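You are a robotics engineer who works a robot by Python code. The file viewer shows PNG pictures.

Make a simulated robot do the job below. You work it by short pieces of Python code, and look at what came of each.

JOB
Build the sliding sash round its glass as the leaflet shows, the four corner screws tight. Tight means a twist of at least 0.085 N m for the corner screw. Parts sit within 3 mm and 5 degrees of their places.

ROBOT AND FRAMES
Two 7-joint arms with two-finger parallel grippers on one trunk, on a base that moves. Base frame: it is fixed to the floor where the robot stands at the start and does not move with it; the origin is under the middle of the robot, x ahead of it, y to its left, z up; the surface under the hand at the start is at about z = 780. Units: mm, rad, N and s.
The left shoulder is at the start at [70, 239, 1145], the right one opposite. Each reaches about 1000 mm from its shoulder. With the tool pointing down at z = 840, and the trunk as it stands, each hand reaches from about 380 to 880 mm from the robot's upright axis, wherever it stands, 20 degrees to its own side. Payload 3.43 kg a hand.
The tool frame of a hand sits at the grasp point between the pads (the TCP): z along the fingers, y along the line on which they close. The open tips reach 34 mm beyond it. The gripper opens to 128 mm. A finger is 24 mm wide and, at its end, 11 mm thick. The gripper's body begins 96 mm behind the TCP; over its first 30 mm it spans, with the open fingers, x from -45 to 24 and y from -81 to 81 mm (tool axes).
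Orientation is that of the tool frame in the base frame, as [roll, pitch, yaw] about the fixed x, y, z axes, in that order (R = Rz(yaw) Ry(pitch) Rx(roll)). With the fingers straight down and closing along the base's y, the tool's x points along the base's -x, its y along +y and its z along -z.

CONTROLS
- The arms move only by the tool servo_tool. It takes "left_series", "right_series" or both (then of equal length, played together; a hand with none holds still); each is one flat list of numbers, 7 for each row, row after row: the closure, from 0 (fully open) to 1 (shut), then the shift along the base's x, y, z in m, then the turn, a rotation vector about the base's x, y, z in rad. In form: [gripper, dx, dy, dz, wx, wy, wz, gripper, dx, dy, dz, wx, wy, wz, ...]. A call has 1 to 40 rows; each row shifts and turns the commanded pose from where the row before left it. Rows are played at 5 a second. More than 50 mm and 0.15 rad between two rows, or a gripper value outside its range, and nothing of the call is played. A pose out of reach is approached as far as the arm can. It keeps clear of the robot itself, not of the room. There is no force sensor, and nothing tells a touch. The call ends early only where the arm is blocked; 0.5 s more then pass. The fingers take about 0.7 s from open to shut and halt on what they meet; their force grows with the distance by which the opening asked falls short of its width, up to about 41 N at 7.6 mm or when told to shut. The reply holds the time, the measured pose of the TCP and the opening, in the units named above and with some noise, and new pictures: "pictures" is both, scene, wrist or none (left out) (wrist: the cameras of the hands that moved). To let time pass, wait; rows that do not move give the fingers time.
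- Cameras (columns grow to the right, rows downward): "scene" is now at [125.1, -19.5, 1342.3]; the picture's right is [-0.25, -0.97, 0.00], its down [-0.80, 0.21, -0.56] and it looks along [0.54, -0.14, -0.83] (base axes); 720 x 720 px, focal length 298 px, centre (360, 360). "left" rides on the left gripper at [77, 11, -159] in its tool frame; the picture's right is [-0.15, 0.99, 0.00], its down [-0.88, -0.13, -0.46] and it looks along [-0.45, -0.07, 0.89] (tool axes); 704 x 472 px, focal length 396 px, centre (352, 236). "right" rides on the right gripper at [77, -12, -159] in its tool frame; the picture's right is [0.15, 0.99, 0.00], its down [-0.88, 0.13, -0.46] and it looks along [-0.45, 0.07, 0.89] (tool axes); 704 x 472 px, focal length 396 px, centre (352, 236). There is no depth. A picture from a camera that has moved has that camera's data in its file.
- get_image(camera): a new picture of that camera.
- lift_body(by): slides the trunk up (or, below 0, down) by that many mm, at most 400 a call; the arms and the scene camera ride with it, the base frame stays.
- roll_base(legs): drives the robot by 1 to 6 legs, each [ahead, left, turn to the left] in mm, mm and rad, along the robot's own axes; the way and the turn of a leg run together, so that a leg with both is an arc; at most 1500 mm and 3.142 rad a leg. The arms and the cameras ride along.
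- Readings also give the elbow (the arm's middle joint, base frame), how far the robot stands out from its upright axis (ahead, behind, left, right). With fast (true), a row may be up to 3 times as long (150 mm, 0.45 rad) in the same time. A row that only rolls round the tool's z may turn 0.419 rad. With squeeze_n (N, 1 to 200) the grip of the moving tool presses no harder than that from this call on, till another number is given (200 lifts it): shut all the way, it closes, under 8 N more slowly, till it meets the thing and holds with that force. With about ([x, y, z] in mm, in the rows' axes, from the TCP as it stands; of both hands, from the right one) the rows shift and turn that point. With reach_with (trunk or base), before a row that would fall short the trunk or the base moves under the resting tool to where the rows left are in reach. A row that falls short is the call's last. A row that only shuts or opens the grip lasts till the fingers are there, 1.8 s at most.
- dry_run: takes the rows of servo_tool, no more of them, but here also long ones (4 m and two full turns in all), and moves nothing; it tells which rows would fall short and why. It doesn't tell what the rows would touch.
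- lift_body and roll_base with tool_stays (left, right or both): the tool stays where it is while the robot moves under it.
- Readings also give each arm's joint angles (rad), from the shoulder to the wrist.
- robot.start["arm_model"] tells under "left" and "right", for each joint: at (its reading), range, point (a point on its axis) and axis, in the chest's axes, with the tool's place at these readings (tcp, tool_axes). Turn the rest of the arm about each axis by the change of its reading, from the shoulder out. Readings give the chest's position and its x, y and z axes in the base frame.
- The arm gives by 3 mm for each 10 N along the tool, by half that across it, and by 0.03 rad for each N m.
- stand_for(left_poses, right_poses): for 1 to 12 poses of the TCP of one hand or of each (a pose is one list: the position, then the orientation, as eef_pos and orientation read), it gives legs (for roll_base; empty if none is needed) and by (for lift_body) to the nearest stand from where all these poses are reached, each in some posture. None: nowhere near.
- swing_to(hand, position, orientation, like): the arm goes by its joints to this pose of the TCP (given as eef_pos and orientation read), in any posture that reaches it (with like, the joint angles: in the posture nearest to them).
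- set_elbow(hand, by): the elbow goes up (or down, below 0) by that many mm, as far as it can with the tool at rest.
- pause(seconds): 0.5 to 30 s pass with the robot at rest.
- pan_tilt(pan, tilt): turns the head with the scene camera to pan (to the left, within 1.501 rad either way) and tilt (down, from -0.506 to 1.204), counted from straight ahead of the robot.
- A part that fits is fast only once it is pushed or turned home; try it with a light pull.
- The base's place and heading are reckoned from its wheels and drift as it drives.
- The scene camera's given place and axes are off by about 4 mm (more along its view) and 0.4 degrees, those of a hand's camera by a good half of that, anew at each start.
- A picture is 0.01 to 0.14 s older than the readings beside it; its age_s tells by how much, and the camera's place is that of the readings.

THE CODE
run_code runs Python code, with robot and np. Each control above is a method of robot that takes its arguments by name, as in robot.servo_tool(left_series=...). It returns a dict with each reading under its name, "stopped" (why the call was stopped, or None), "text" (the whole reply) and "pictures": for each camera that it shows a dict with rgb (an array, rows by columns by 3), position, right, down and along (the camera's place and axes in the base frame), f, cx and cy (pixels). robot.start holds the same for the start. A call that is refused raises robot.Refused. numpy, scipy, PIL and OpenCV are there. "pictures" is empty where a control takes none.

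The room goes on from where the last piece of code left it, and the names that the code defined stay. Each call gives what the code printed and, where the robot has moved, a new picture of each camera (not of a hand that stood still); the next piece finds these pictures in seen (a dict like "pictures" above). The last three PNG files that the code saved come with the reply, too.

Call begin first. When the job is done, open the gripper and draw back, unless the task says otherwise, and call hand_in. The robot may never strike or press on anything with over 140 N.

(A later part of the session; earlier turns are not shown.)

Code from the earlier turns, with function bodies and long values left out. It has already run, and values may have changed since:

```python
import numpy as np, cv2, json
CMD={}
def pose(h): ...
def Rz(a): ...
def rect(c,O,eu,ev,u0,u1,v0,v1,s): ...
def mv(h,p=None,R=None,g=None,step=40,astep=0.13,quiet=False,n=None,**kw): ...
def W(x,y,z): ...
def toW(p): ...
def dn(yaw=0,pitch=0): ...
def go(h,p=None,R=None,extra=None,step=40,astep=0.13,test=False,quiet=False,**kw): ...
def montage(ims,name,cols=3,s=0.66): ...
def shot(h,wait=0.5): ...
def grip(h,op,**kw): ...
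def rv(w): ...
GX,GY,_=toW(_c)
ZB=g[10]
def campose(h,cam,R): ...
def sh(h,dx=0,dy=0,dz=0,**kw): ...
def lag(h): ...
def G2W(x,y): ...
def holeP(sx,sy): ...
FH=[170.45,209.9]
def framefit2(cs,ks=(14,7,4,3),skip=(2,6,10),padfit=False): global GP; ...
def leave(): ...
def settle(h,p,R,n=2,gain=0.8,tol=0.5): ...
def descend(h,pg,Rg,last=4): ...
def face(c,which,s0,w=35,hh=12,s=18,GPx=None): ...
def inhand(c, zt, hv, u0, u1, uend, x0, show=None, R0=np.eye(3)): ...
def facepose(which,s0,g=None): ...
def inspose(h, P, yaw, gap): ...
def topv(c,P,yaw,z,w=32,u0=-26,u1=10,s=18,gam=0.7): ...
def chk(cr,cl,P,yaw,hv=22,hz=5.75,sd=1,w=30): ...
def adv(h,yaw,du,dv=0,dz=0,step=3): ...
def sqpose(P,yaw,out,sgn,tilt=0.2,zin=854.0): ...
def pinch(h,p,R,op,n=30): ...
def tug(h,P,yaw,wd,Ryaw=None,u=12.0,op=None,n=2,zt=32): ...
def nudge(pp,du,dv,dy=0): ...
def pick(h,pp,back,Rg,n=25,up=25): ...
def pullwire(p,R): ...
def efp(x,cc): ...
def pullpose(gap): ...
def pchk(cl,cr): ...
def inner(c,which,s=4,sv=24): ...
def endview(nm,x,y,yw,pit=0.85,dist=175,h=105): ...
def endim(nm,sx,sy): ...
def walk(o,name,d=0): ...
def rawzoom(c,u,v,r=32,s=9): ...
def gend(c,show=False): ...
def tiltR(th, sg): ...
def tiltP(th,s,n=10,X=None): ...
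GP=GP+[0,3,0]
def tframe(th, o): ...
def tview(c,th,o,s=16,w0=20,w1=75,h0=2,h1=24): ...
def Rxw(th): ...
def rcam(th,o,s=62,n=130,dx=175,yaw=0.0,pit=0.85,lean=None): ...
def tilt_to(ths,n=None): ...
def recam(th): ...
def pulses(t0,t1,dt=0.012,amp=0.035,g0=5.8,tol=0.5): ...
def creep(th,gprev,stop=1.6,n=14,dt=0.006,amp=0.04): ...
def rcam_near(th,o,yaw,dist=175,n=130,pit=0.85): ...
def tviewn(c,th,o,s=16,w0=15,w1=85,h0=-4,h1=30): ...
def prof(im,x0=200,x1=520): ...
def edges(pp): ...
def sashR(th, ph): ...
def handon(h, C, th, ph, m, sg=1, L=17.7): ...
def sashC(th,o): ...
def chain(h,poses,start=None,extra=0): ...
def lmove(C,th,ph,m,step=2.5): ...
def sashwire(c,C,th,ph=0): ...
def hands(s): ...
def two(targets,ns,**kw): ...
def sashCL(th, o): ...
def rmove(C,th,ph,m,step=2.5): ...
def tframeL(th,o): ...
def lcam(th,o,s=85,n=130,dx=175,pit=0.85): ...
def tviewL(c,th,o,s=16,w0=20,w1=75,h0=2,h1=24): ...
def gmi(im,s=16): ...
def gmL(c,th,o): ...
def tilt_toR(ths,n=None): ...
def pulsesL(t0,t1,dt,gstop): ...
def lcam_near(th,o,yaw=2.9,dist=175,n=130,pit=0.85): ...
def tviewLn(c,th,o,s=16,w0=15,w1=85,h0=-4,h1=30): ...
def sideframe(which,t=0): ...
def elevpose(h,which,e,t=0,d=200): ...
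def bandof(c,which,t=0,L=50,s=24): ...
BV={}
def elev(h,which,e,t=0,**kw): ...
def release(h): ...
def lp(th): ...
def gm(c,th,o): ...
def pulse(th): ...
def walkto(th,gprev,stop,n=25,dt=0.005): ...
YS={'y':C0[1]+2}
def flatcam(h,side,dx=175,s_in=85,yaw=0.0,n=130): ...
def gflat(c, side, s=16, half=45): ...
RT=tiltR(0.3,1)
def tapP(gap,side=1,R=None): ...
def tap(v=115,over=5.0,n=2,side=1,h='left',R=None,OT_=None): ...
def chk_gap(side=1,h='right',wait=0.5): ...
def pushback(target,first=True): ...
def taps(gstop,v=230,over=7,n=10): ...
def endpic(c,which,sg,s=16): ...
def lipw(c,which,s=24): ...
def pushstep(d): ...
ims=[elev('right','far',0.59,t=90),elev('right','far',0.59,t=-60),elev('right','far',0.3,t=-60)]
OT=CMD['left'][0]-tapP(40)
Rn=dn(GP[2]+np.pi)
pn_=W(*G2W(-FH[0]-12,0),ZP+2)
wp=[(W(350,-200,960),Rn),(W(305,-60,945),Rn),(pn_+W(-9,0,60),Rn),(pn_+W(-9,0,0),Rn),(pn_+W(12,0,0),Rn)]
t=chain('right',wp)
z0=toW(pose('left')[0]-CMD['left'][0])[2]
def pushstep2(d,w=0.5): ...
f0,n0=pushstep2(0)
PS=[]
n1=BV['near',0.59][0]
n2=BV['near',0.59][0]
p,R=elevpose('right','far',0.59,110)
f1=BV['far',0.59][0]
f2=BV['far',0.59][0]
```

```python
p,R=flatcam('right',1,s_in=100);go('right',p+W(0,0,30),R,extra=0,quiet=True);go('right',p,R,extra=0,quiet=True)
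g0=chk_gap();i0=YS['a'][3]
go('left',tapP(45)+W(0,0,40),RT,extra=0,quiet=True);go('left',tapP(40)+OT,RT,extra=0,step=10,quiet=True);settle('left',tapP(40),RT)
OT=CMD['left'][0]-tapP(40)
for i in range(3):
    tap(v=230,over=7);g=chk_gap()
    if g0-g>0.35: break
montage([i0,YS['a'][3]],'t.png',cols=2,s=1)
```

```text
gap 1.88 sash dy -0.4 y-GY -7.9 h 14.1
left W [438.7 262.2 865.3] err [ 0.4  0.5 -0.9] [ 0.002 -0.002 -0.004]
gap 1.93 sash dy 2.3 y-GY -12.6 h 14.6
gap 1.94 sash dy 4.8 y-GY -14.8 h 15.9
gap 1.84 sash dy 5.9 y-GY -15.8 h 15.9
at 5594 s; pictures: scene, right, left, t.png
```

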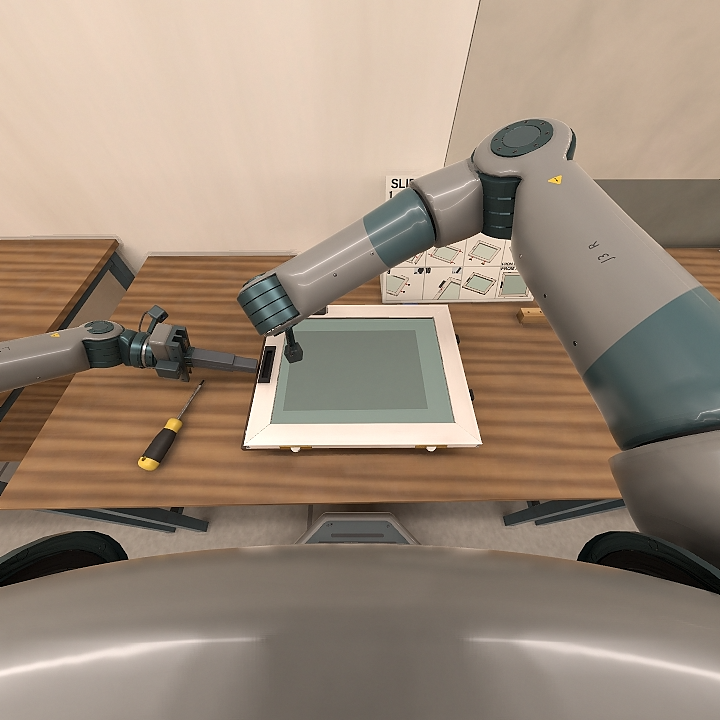

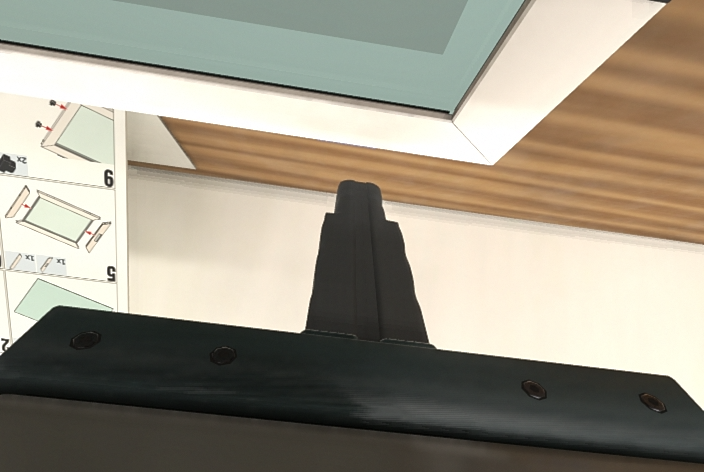

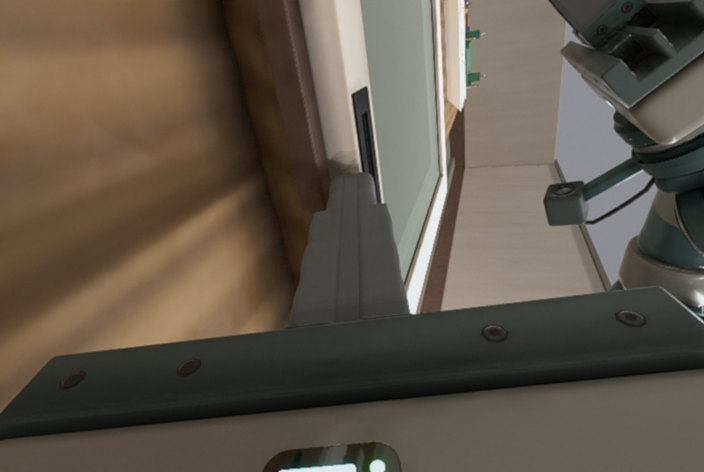

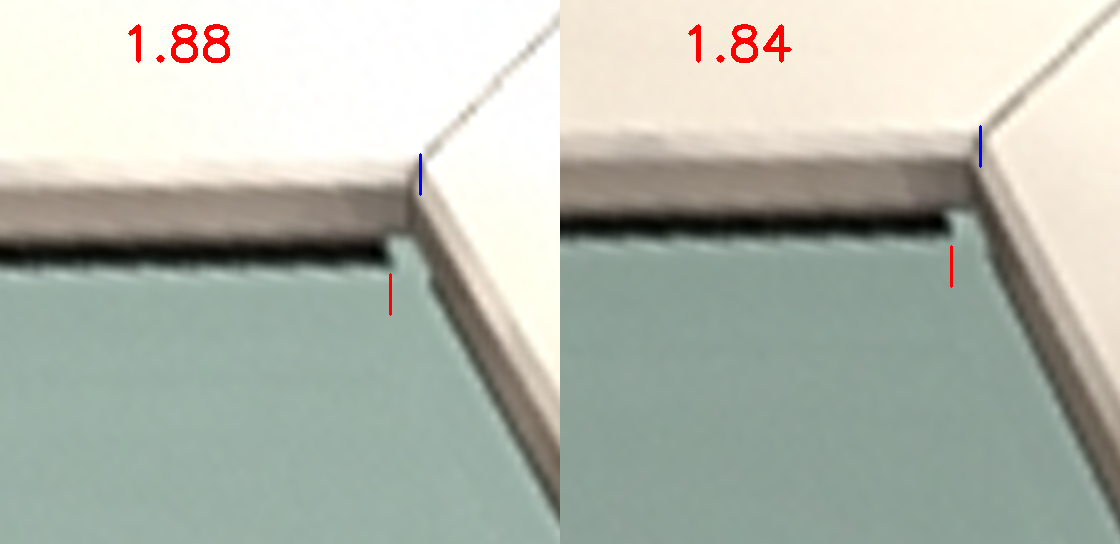

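```python
pushback(GY+19)
p,R=flatcam('right',1,s_in=100);go('right',p+W(-30,-40,60),R,extra=0,quiet=True);go('right',p,R,extra=0,quiet=True)
g0=chk_gap();i0=YS['a'][3]
for i in range(4):
    tap(v=230,over=8);g=chk_gap()
    if g0-g>0.35 or YS['y']-GY<2.5: break
montage([i0,YS['a'][3]],'t.png',cols=2,s=1)
```

```text
[ 442.0026 -266.4358  879.    ]
[ 443.1028 -220.7796  878.1   ] [ 4.8 -7.5 -0. ]
gap 1.77 sash dy -2.1 y-GY 12.4 h 15.1
gap 1.84 sash dy 1.6 y-GY 6.0 h 15.4
gap 1.75 sash dy 3.3 y-GY 1.3 h 15.5
at 5618 s; pictures: scene, right, left, t.png
```

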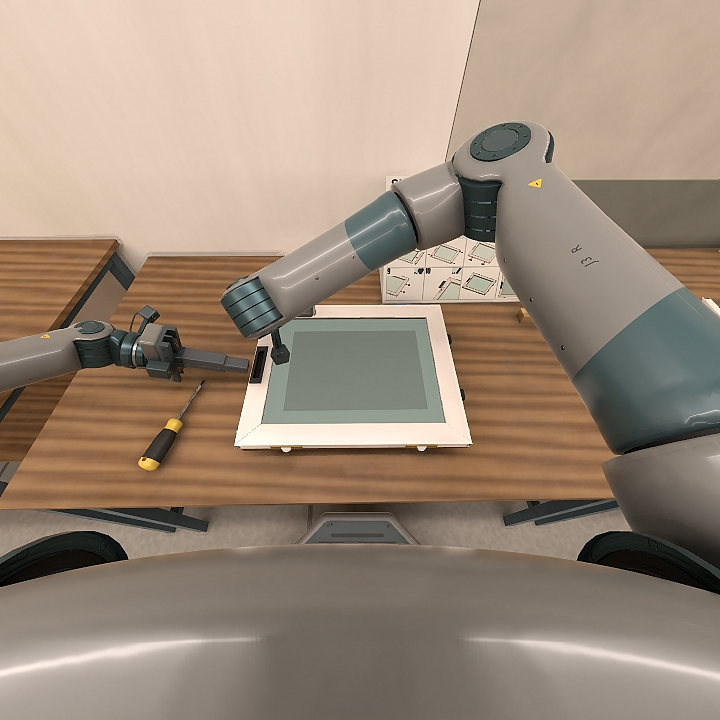

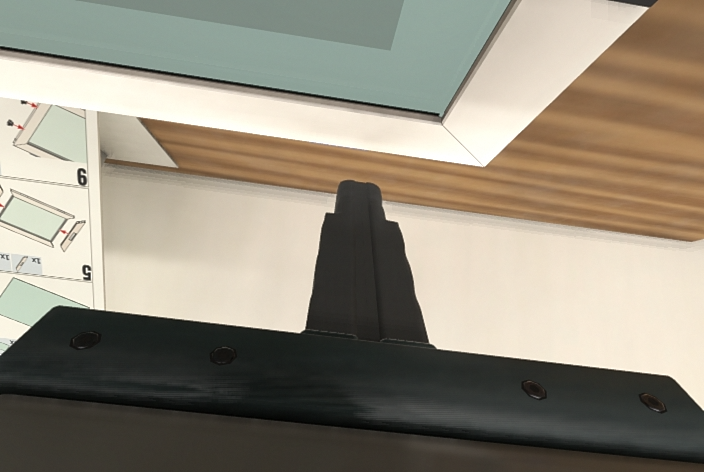

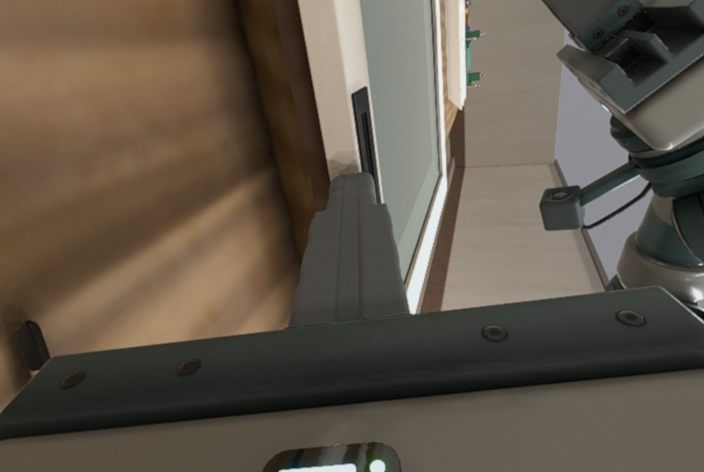

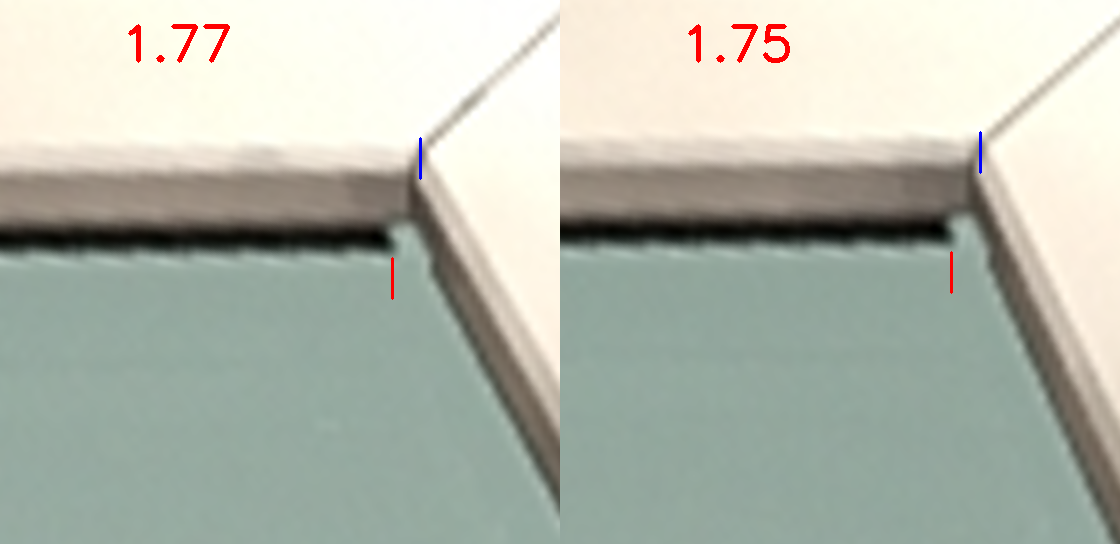

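```python
sh('left',0,40,0,quiet=True);sh('left',0,30,130,quiet=True)
sh('right',0,-40,60,quiet=True)
go('right',W(470,-60,1090),dn(0,0.0),extra=0,quiet=True);c1=shot('right')
go('right',W(560,-20,1090),dn(0,0.0),extra=0,quiet=True);c2=shot('right')
GP[1]=YS['y'];GP[0]+=2;framefit2([c1,c2],skip=());SP={'C':np.r_[GP[:2],ZB],'th':0.0};YS['y']=GP[1]
go('right',W(470,-420,1020),dn(0,0.0),extra=0,quiet=True)
go('left',W(450,250,1020),dn(np.pi/2),quiet=False)
```

```text
fit [441.624   -9.9715  -0.0037] +- [0.136 0.1   0.001] res 0.28 [(0, 0, 20), (0, 1, 19), (0, 2, 26), (1, 0, 10), (1, 1, 26), (1, 2, 16)]
rel jig [ 2.1311  3.4522 -0.0037]
left W [ 450.4  246.2 1023.8] err [ 0.4 -3.8  3.8] [ 0.001 -0.001  0.008] q [ 1.68  0.96 -1.44  2.2  -1.39  1.71 -0.3 ] t 5633.1
at 5633 s; pictures: scene, right, left
```

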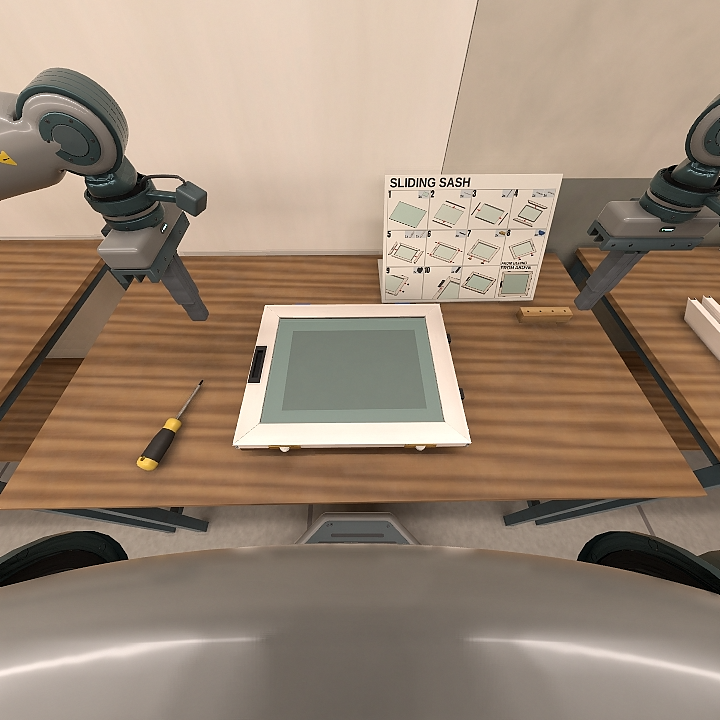

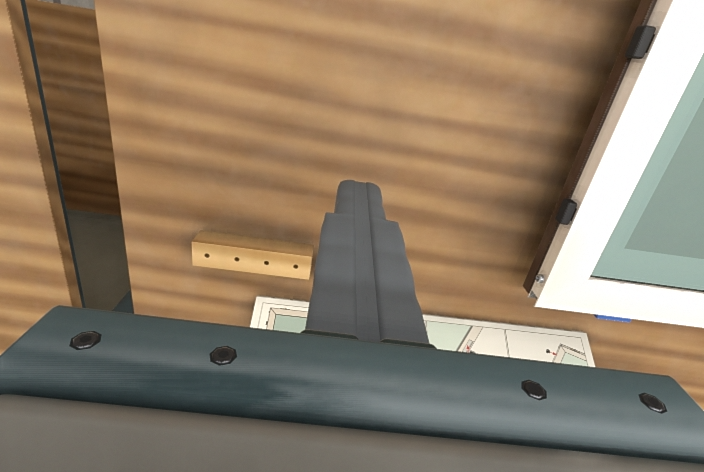

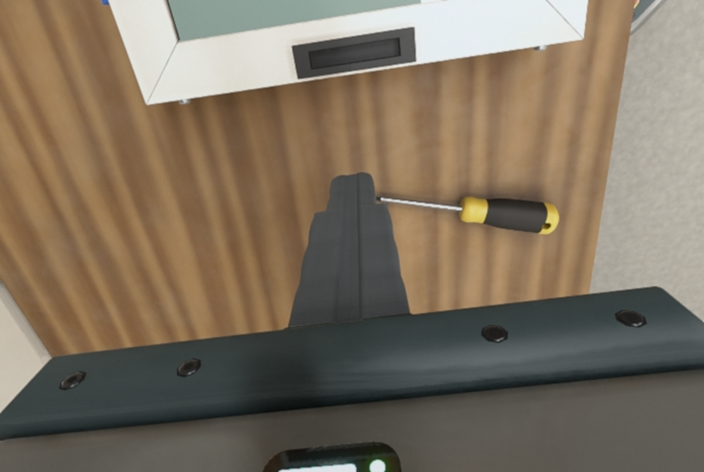

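```python
def cview(sx,sy,zc=1035):
    h='left' if sy>0 else 'right';P=G2W(141*sx,sy*(FH[1]+6));p,R=campose(h,W(P[0],P[1],zc),dn(sy*np.pi/2,-0.2))
    go(h,p+W(0,0,50),R,extra=0,quiet=True);go(h,p,R,extra=0,quiet=True)
    cs=[shot(h,0.5) for i in range(3)];c=min(cs,key=lambda c:(c['rgb'][:200].min(2)>250).mean());sh(h,0,0,50,quiet=True)
    Q=G2W(148*sx,sy*190);ex=Rz(GP[2])@[sx,0,0];ey=Rz(GP[2])@[0,sy,0]
    CVW[sx,sy]=c
    return rect(c,W(Q[0],Q[1],ZB+18),W(*ex),W(*ey),-28,28,-28,28,12)
CVW={}
go('right',W(480,-330,1000),dn(-np.pi/2,-0.2),extra=0,quiet=True)
ims=[cview(1,1),cview(1,-1),cview(-1,1),cview(-1,-1)]
montage(ims,'t.png',cols=2,s=1)
```

```text
extra 0 left hand would fall short: row 8 (row 8: joint 4 at its end (1 is at the shoulder); short by 34.0 mm and 0.0 rad; the last pose is in reach with the trunk moved by 150.0 mm; with reach_with the robot looks for a place from which the rows are in reach)
Traceback (most recent call last):
  File "code482", line 10, in <module>
    ims=[cview(1,1),cview(1,-1),cview(-1,1),cview(-1,-1)]
                                ~~~~~^^^^^^
  File "code482", line 3, in cview
    go(h,p+W(0,0,50),R,extra=0,quiet=True);go(h,p,R,extra=0,quiet=True)
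    ~~^^^^^^^^^^^^^^^^^^^^^^^^^^^^^^^^^^^^
  File "code15", line 34, in go
    raise RuntimeError('not in reach')
RuntimeError: not in reach
at 5647 s; pictures: scene, right, left
```

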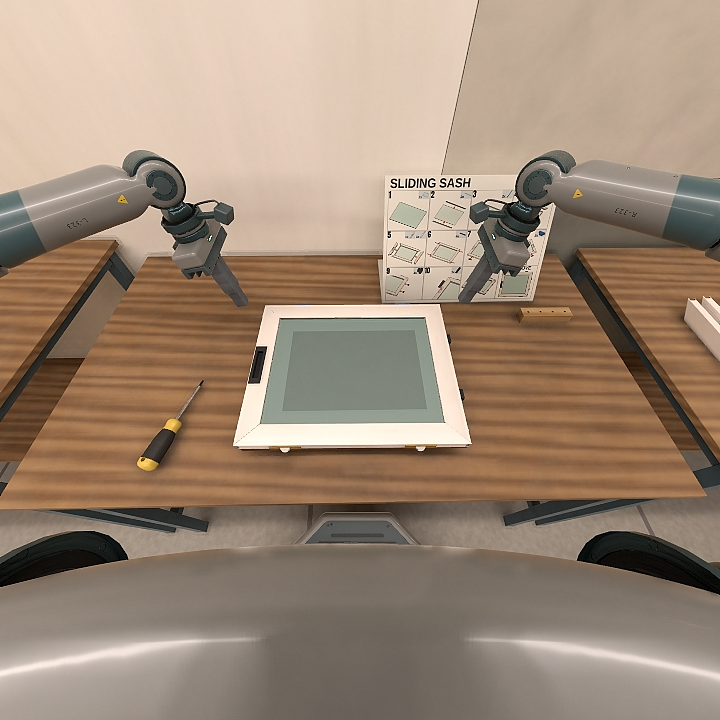

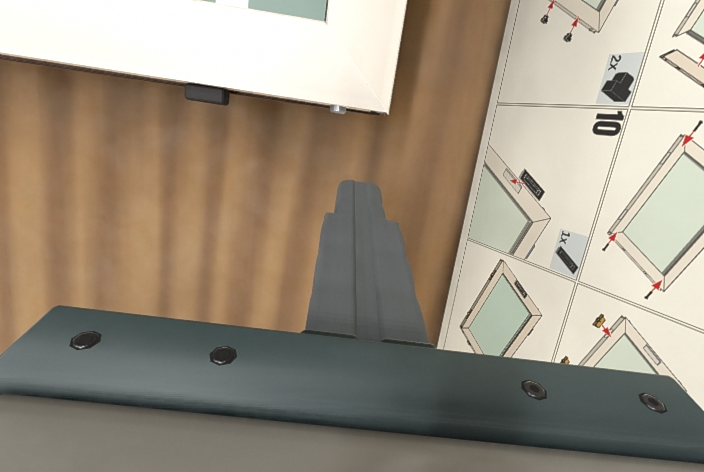

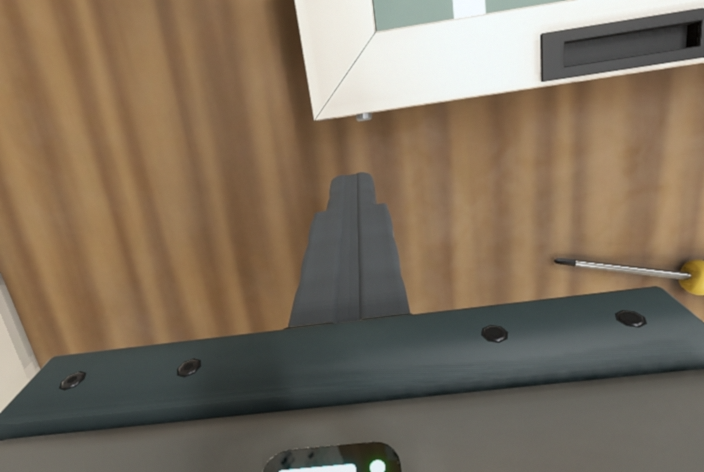

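```python
def crect(c,sx,sy,s=12):
    Q=G2W(148*sx,sy*190);ex=Rz(GP[2])@[sx,0,0];ey=Rz(GP[2])@[0,sy,0]
    return rect(c,W(Q[0],Q[1],ZB+18),W(*ex),W(*ey),-28,28,-28,28,s)
def cview(sx,sy,zc=1035):
    h='left' if sy>0 else 'right';P=G2W(141*sx,sy*(FH[1]+6));R=dn(sy*np.pi/2,-0.2)
    if sx<0: R=rv(W(0,0.35,0))@R;P=P+[25,0]
    p,R=campose(h,W(P[0],P[1],zc),R)
    go(h,p+W(0,0,40),R,extra=0,quiet=True);go(h,p,R,extra=0,quiet=True)
    cs=[shot(h,0.5) for i in range(3)];c=min(cs,key=lambda c:(c['rgb'][:200].min(2)>250).mean());sh(h,0,0,40,quiet=True)
    CVW[sx,sy]=c;return crect(c,sx,sy)
ims=[crect(CVW[1,1],1,1),crect(CVW[1,-1],1,-1),cview(-1,1),cview(-1,-1)]
montage(ims,'t.png',cols=2,s=1)
```

```text
at 5657 s; pictures: scene, right, left, t.png
```

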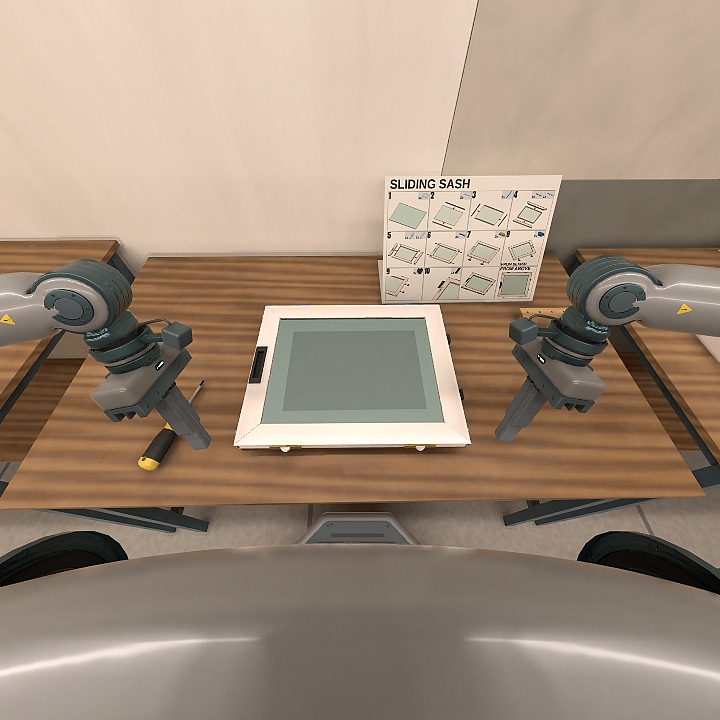

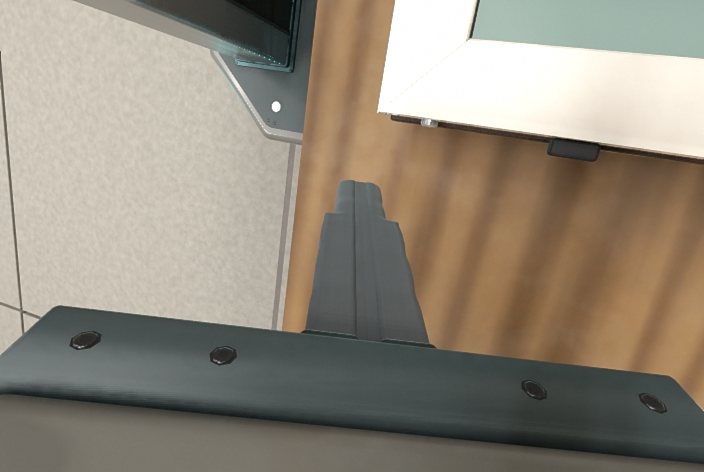

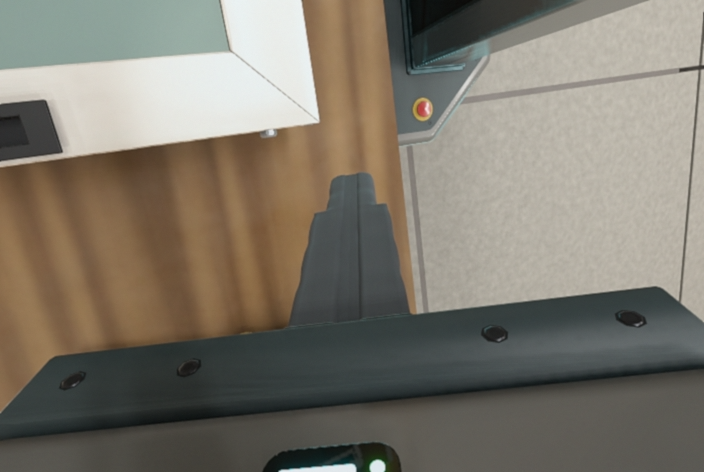

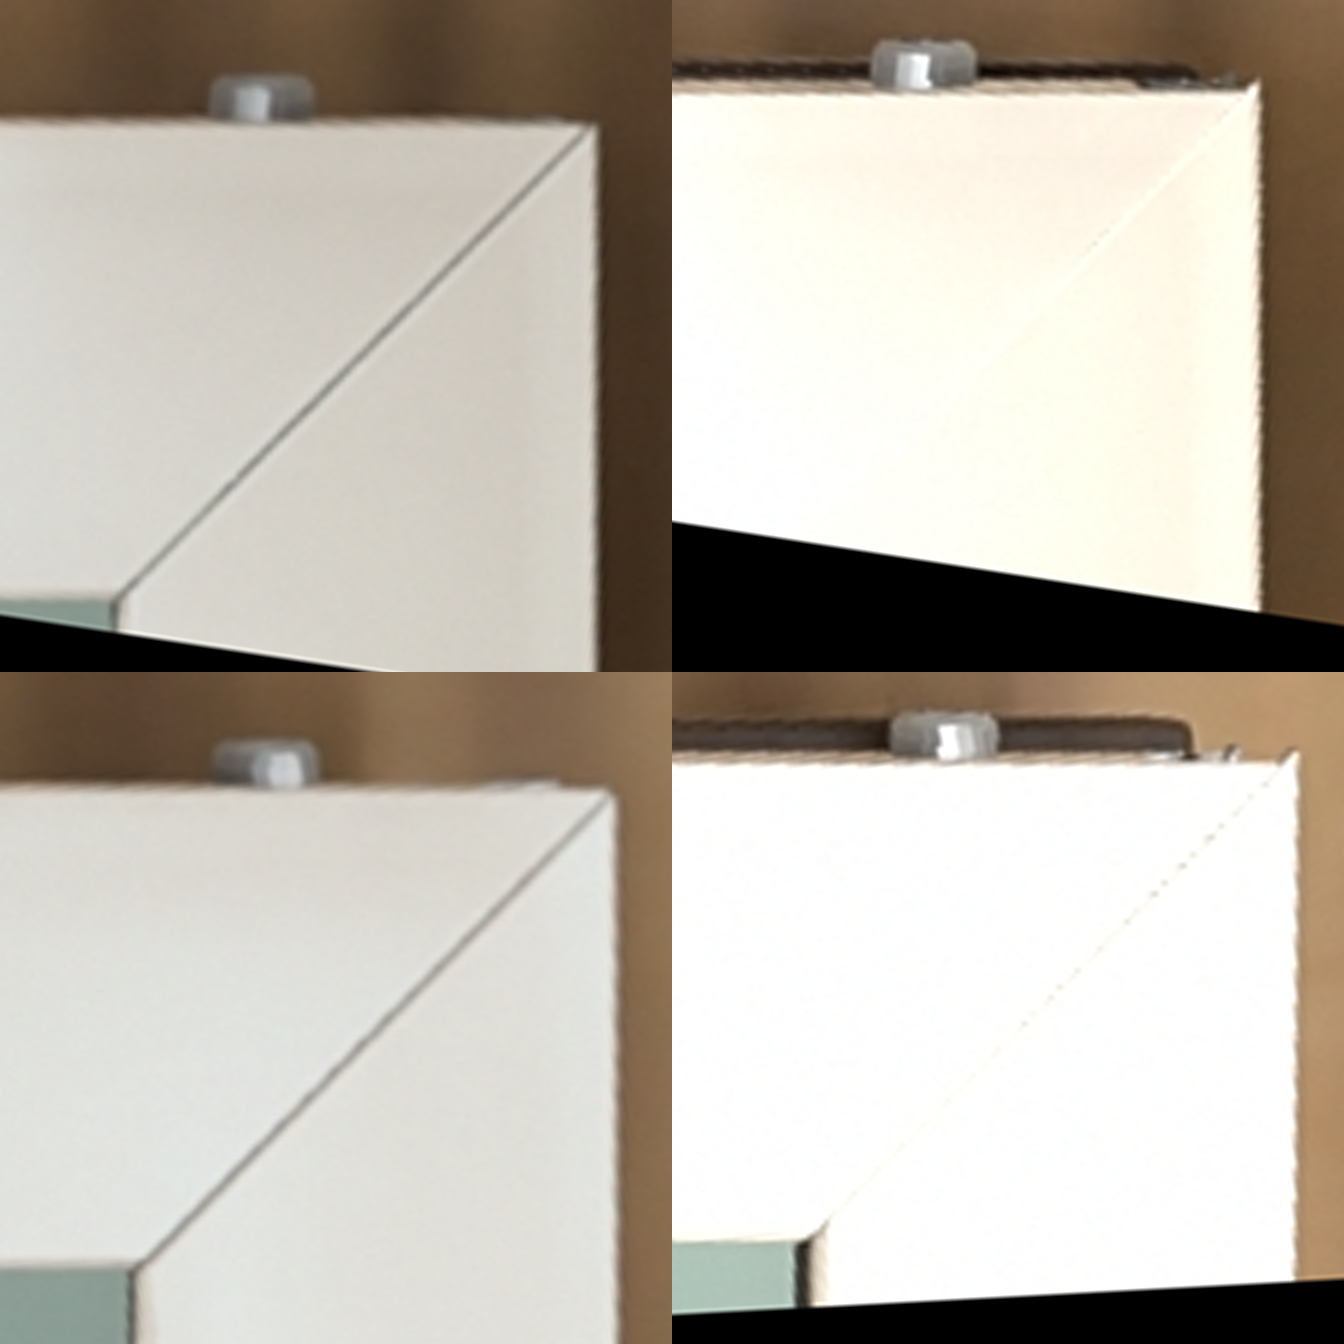

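```python
import inspect, linecache
r=robot.get_image(camera='scene')
print(r['text'][:1500])
from PIL import Image
im=Image.fromarray(r['pictures']['scene']['rgb']).resize((1440,1440),Image.LANCZOS); im.save('now.png')
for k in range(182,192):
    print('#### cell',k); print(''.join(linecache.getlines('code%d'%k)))
```

```text
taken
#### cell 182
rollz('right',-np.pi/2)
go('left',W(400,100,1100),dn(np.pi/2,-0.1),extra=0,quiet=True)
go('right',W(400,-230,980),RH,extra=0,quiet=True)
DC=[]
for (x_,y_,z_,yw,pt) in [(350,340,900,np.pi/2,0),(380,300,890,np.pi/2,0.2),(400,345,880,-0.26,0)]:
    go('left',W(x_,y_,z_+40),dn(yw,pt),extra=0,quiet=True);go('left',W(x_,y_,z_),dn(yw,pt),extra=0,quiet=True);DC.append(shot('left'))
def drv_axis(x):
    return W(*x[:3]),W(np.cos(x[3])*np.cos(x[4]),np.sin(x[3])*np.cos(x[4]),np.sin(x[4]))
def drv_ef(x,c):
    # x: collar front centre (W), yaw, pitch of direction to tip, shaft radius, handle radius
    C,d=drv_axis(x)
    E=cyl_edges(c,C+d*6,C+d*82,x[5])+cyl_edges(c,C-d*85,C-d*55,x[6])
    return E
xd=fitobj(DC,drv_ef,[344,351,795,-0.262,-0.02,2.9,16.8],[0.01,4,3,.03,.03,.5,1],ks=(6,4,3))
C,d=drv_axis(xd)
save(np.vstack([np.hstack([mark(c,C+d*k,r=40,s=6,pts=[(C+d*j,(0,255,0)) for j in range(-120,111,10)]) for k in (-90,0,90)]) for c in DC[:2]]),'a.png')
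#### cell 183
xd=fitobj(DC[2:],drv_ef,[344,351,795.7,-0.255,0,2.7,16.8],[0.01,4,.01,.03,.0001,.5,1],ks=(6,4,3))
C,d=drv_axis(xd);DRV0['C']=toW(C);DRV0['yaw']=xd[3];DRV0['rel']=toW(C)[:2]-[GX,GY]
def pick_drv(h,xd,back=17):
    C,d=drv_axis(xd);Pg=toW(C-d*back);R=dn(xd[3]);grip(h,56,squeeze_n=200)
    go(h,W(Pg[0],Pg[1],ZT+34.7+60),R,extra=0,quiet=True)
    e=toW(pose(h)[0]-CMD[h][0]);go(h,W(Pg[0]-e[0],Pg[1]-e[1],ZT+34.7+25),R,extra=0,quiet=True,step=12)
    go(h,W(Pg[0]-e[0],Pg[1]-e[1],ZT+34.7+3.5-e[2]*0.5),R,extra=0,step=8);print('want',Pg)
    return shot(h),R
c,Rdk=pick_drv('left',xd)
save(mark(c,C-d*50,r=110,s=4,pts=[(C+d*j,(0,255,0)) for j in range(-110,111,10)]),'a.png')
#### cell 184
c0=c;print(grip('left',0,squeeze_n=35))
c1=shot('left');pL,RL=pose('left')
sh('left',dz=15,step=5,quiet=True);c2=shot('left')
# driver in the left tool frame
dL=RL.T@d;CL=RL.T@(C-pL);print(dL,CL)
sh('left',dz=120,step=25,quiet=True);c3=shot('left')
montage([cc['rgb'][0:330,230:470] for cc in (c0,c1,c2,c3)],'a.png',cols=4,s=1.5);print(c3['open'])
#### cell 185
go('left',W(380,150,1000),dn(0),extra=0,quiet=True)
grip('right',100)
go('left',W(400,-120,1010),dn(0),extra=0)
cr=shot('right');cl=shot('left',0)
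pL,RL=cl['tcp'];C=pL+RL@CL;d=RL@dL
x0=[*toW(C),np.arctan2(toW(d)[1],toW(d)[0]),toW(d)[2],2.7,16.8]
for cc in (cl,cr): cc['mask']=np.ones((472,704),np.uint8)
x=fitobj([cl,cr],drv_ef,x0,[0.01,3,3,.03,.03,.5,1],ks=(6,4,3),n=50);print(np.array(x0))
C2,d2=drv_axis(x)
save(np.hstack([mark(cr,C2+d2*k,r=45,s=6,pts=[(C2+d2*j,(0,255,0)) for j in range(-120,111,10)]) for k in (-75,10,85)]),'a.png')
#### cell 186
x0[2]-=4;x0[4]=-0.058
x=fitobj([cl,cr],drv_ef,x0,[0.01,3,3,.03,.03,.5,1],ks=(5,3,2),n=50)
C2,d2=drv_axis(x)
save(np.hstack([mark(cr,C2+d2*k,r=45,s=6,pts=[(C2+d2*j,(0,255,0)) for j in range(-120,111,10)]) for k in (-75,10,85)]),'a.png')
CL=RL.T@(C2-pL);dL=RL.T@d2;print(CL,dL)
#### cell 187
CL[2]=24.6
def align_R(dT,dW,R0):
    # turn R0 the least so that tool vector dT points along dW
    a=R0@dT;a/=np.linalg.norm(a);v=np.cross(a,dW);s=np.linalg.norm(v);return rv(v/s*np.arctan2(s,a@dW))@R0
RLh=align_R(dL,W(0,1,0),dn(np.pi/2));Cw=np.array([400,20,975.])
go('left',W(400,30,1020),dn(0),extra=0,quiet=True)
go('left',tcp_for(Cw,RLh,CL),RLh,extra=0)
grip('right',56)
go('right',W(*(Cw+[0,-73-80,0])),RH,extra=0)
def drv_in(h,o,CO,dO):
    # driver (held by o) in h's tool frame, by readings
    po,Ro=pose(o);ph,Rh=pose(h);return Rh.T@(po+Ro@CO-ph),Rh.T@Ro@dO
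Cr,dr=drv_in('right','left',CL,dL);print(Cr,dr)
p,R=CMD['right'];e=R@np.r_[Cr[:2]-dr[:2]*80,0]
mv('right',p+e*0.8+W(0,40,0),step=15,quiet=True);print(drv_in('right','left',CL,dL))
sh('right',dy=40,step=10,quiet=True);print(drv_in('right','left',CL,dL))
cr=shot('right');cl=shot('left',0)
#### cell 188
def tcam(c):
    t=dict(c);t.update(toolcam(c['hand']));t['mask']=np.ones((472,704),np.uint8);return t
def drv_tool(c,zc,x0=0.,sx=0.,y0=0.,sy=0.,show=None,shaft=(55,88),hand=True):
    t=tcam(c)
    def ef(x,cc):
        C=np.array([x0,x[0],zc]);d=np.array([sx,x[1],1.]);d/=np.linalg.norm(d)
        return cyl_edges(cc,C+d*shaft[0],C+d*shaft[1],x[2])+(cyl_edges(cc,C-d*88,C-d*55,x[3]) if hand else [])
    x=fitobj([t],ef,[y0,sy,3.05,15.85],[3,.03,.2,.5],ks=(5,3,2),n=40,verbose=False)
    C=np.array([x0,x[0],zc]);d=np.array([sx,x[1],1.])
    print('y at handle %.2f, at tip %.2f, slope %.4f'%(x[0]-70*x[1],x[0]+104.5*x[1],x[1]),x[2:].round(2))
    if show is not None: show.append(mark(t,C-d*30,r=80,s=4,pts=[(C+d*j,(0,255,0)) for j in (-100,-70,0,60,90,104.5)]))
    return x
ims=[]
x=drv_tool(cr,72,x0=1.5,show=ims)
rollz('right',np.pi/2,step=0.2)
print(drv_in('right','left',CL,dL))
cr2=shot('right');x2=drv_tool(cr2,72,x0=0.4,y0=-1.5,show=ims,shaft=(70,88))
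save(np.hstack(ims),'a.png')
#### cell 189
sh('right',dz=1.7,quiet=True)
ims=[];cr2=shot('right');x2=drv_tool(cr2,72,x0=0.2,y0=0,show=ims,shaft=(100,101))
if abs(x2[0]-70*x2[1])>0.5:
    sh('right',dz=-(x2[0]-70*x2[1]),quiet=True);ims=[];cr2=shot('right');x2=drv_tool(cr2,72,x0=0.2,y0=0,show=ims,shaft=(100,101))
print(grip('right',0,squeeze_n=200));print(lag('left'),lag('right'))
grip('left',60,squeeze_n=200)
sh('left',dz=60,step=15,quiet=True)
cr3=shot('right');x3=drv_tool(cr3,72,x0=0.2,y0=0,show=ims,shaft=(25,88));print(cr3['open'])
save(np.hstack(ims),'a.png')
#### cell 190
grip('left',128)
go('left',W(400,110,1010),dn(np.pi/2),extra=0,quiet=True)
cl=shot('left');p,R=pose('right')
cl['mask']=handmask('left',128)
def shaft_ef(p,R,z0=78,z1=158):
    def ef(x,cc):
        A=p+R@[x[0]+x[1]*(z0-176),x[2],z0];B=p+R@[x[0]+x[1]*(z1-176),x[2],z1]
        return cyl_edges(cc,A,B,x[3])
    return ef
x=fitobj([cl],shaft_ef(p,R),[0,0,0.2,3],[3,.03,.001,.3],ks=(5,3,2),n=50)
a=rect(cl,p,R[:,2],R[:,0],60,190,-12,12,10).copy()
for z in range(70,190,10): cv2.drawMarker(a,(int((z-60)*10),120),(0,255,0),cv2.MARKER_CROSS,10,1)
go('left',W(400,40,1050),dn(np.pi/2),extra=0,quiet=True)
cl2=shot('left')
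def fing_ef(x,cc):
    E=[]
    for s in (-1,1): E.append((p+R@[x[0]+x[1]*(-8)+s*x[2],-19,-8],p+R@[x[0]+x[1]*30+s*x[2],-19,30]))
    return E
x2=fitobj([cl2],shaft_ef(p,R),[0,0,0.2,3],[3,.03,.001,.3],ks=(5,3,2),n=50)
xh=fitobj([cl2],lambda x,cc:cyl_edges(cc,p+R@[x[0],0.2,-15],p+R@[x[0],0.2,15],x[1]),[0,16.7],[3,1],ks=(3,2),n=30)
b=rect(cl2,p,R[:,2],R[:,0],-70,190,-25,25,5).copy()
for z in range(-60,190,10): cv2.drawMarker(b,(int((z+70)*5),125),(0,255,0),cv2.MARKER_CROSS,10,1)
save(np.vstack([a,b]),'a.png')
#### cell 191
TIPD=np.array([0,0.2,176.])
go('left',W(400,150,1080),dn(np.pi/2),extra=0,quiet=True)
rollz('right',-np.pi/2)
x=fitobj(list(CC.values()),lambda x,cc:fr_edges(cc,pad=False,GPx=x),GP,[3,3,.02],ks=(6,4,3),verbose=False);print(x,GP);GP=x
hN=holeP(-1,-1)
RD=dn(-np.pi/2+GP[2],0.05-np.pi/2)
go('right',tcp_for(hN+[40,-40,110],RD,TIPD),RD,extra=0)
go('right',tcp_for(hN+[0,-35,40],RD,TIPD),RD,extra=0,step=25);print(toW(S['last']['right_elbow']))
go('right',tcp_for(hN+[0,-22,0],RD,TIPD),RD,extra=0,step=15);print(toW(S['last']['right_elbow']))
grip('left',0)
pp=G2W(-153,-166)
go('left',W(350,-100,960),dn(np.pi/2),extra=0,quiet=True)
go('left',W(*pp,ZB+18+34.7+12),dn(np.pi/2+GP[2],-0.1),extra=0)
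at 5657 s; pictures: now.png
```

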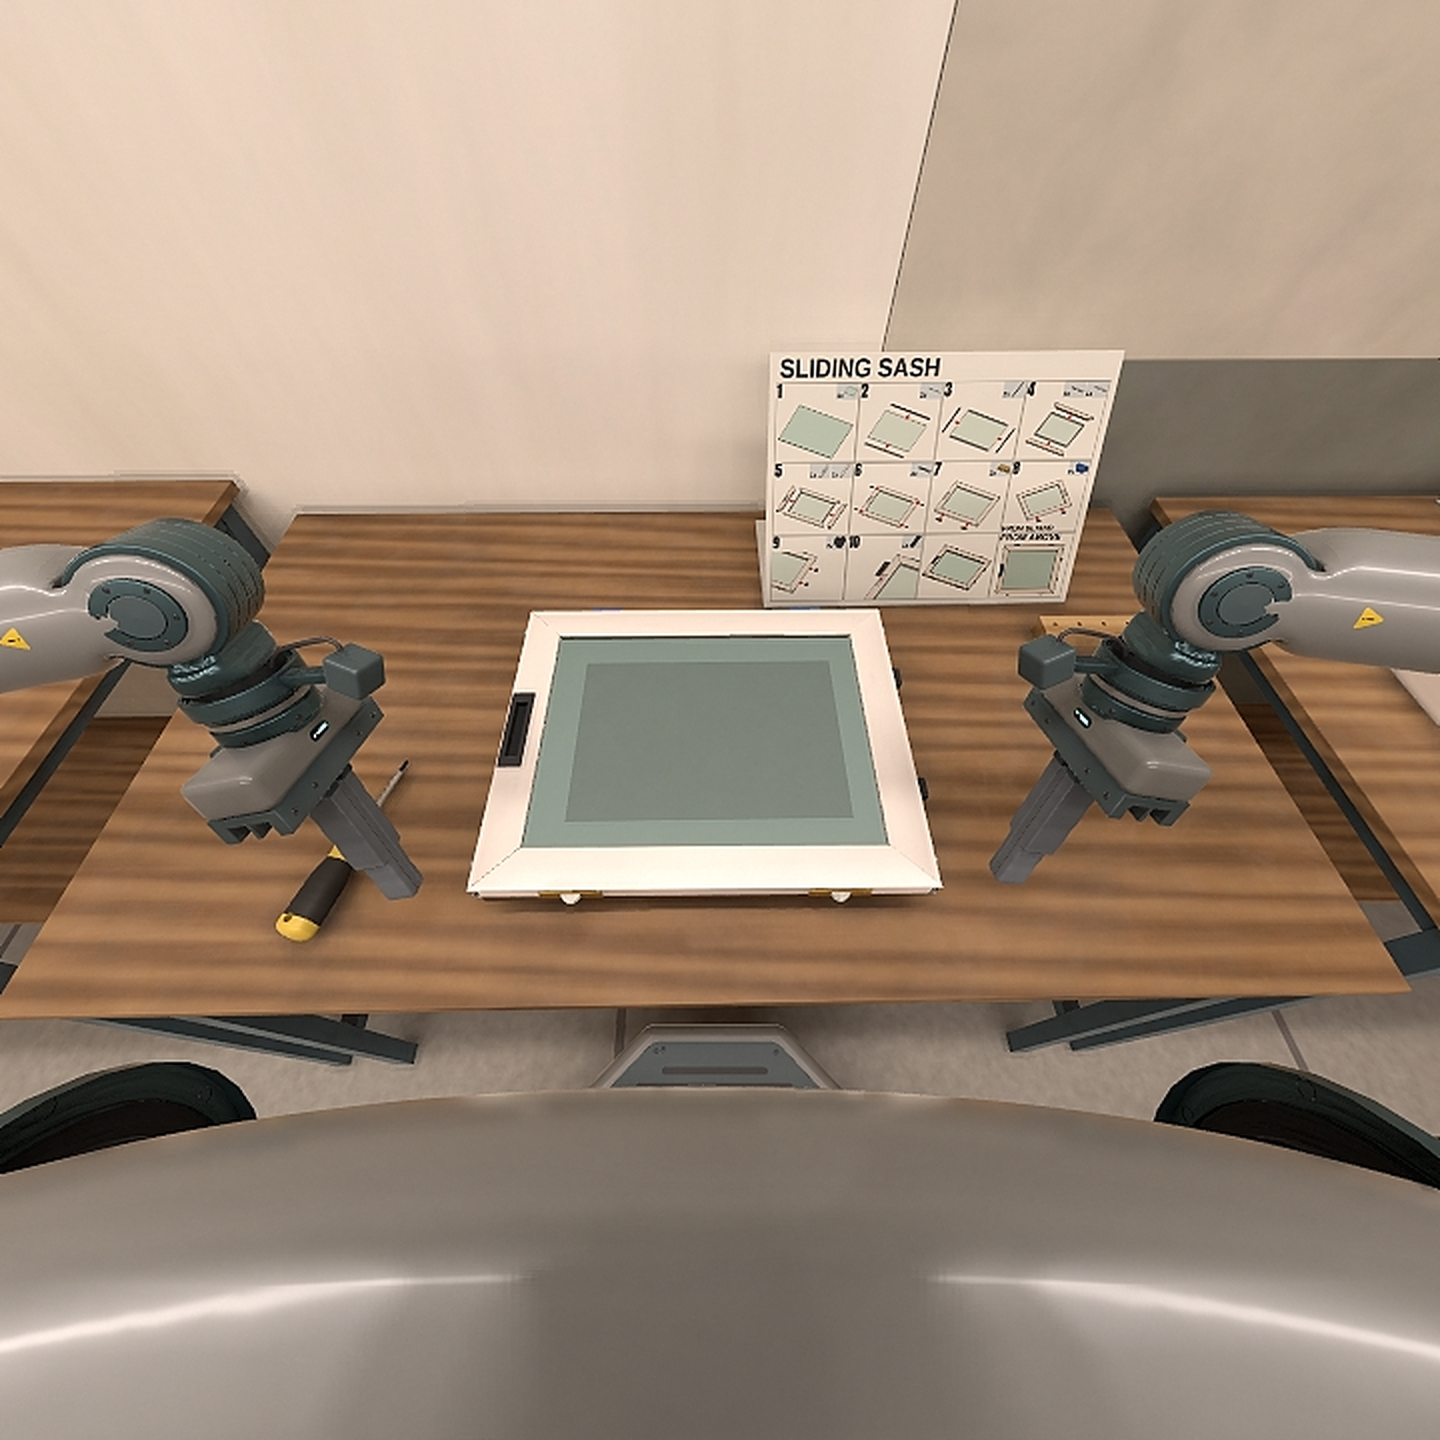

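```python
def walk(o,name,depth=0,out=None,seenid=None):
    if out is None: out=[];seenid=set()
    if id(o) in seenid: return out
    if isinstance(o,dict):
        seenid.add(id(o))
        if 'rgb' in o and 'position' in o: out.append((name,o));return out
        if depth<3:
            for k,v in list(o.items()): walk(v,name+'[%r]'%(k,),depth+1,out,seenid)
    elif isinstance(o,(list,tuple)) and depth<3 and len(o)<400:
        seenid.add(id(o))
        for k,v in enumerate(o): walk(v,name+'[%d]'%k,depth+1,out,seenid)
    return out
ALLP=[];sid=set()
for k_,v_ in list(globals().items()):
    if k_.startswith('__') or k_ in('ALLP','v_'): continue
    walk(v_,k_,0,ALLP,sid)
print(len(ALLP),ALLP[0][1].keys(), CVW[1,1].keys())
for nm,c_ in ALLP:
    P=toW(np.array(c_['position']));
    for sx in(1,-1):
        for sy in(1,-1):
            hp=holeP(sx,sy);v=P-hp;dd=np.linalg.norm(v)
            if dd<300 and v[1]*sy/dd>0.3:
                q=W(*hp)-np.array(c_['position']);z=q@c_['along'];u=c_['cx']+c_['f']*(q@c_['right'])/z;w_=c_['cy']+c_['f']*(q@c_['down'])/z
                if z>0 and 0<u<704 and 0<w_<472: print(nm,(sx,sy),int(dd),round(v[1]*sy/dd,2),int(u),int(w_),c_.get('t',c_.get('time')))
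for n_ in ['DRFL','DRNL','DRFR','DRNR']: print(n_,globals().get(n_))
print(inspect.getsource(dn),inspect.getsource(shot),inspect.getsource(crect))
```

```text
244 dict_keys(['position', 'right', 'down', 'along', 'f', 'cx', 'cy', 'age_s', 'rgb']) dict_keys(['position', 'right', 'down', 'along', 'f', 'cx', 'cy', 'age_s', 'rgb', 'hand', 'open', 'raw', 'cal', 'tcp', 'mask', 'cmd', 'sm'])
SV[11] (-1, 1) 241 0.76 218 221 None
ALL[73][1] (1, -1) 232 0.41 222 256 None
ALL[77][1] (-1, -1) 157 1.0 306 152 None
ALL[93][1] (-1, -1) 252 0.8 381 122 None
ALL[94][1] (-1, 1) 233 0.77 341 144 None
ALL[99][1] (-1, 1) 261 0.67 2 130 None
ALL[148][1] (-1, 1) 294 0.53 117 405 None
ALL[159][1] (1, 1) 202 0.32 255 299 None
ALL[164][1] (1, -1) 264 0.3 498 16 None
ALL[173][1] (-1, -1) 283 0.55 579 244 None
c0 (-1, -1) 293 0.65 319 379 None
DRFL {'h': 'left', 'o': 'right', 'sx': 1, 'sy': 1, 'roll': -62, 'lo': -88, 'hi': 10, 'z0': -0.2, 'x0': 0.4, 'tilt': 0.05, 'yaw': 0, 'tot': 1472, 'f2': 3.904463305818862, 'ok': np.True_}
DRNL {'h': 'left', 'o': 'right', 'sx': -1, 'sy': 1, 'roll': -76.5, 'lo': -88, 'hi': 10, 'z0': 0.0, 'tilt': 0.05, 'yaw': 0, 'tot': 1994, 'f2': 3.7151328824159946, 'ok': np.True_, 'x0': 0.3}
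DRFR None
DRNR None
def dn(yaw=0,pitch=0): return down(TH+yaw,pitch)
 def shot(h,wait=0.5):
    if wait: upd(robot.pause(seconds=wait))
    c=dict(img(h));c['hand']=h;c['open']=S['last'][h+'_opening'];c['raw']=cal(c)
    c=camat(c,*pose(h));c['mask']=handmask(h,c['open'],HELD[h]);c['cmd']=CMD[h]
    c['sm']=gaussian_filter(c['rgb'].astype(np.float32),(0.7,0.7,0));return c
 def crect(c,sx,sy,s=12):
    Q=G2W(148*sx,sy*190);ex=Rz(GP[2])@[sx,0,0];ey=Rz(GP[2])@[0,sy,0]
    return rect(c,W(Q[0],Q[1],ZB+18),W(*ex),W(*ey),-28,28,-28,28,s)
at 5657 s; pictures: none, as the robot has not moved
```

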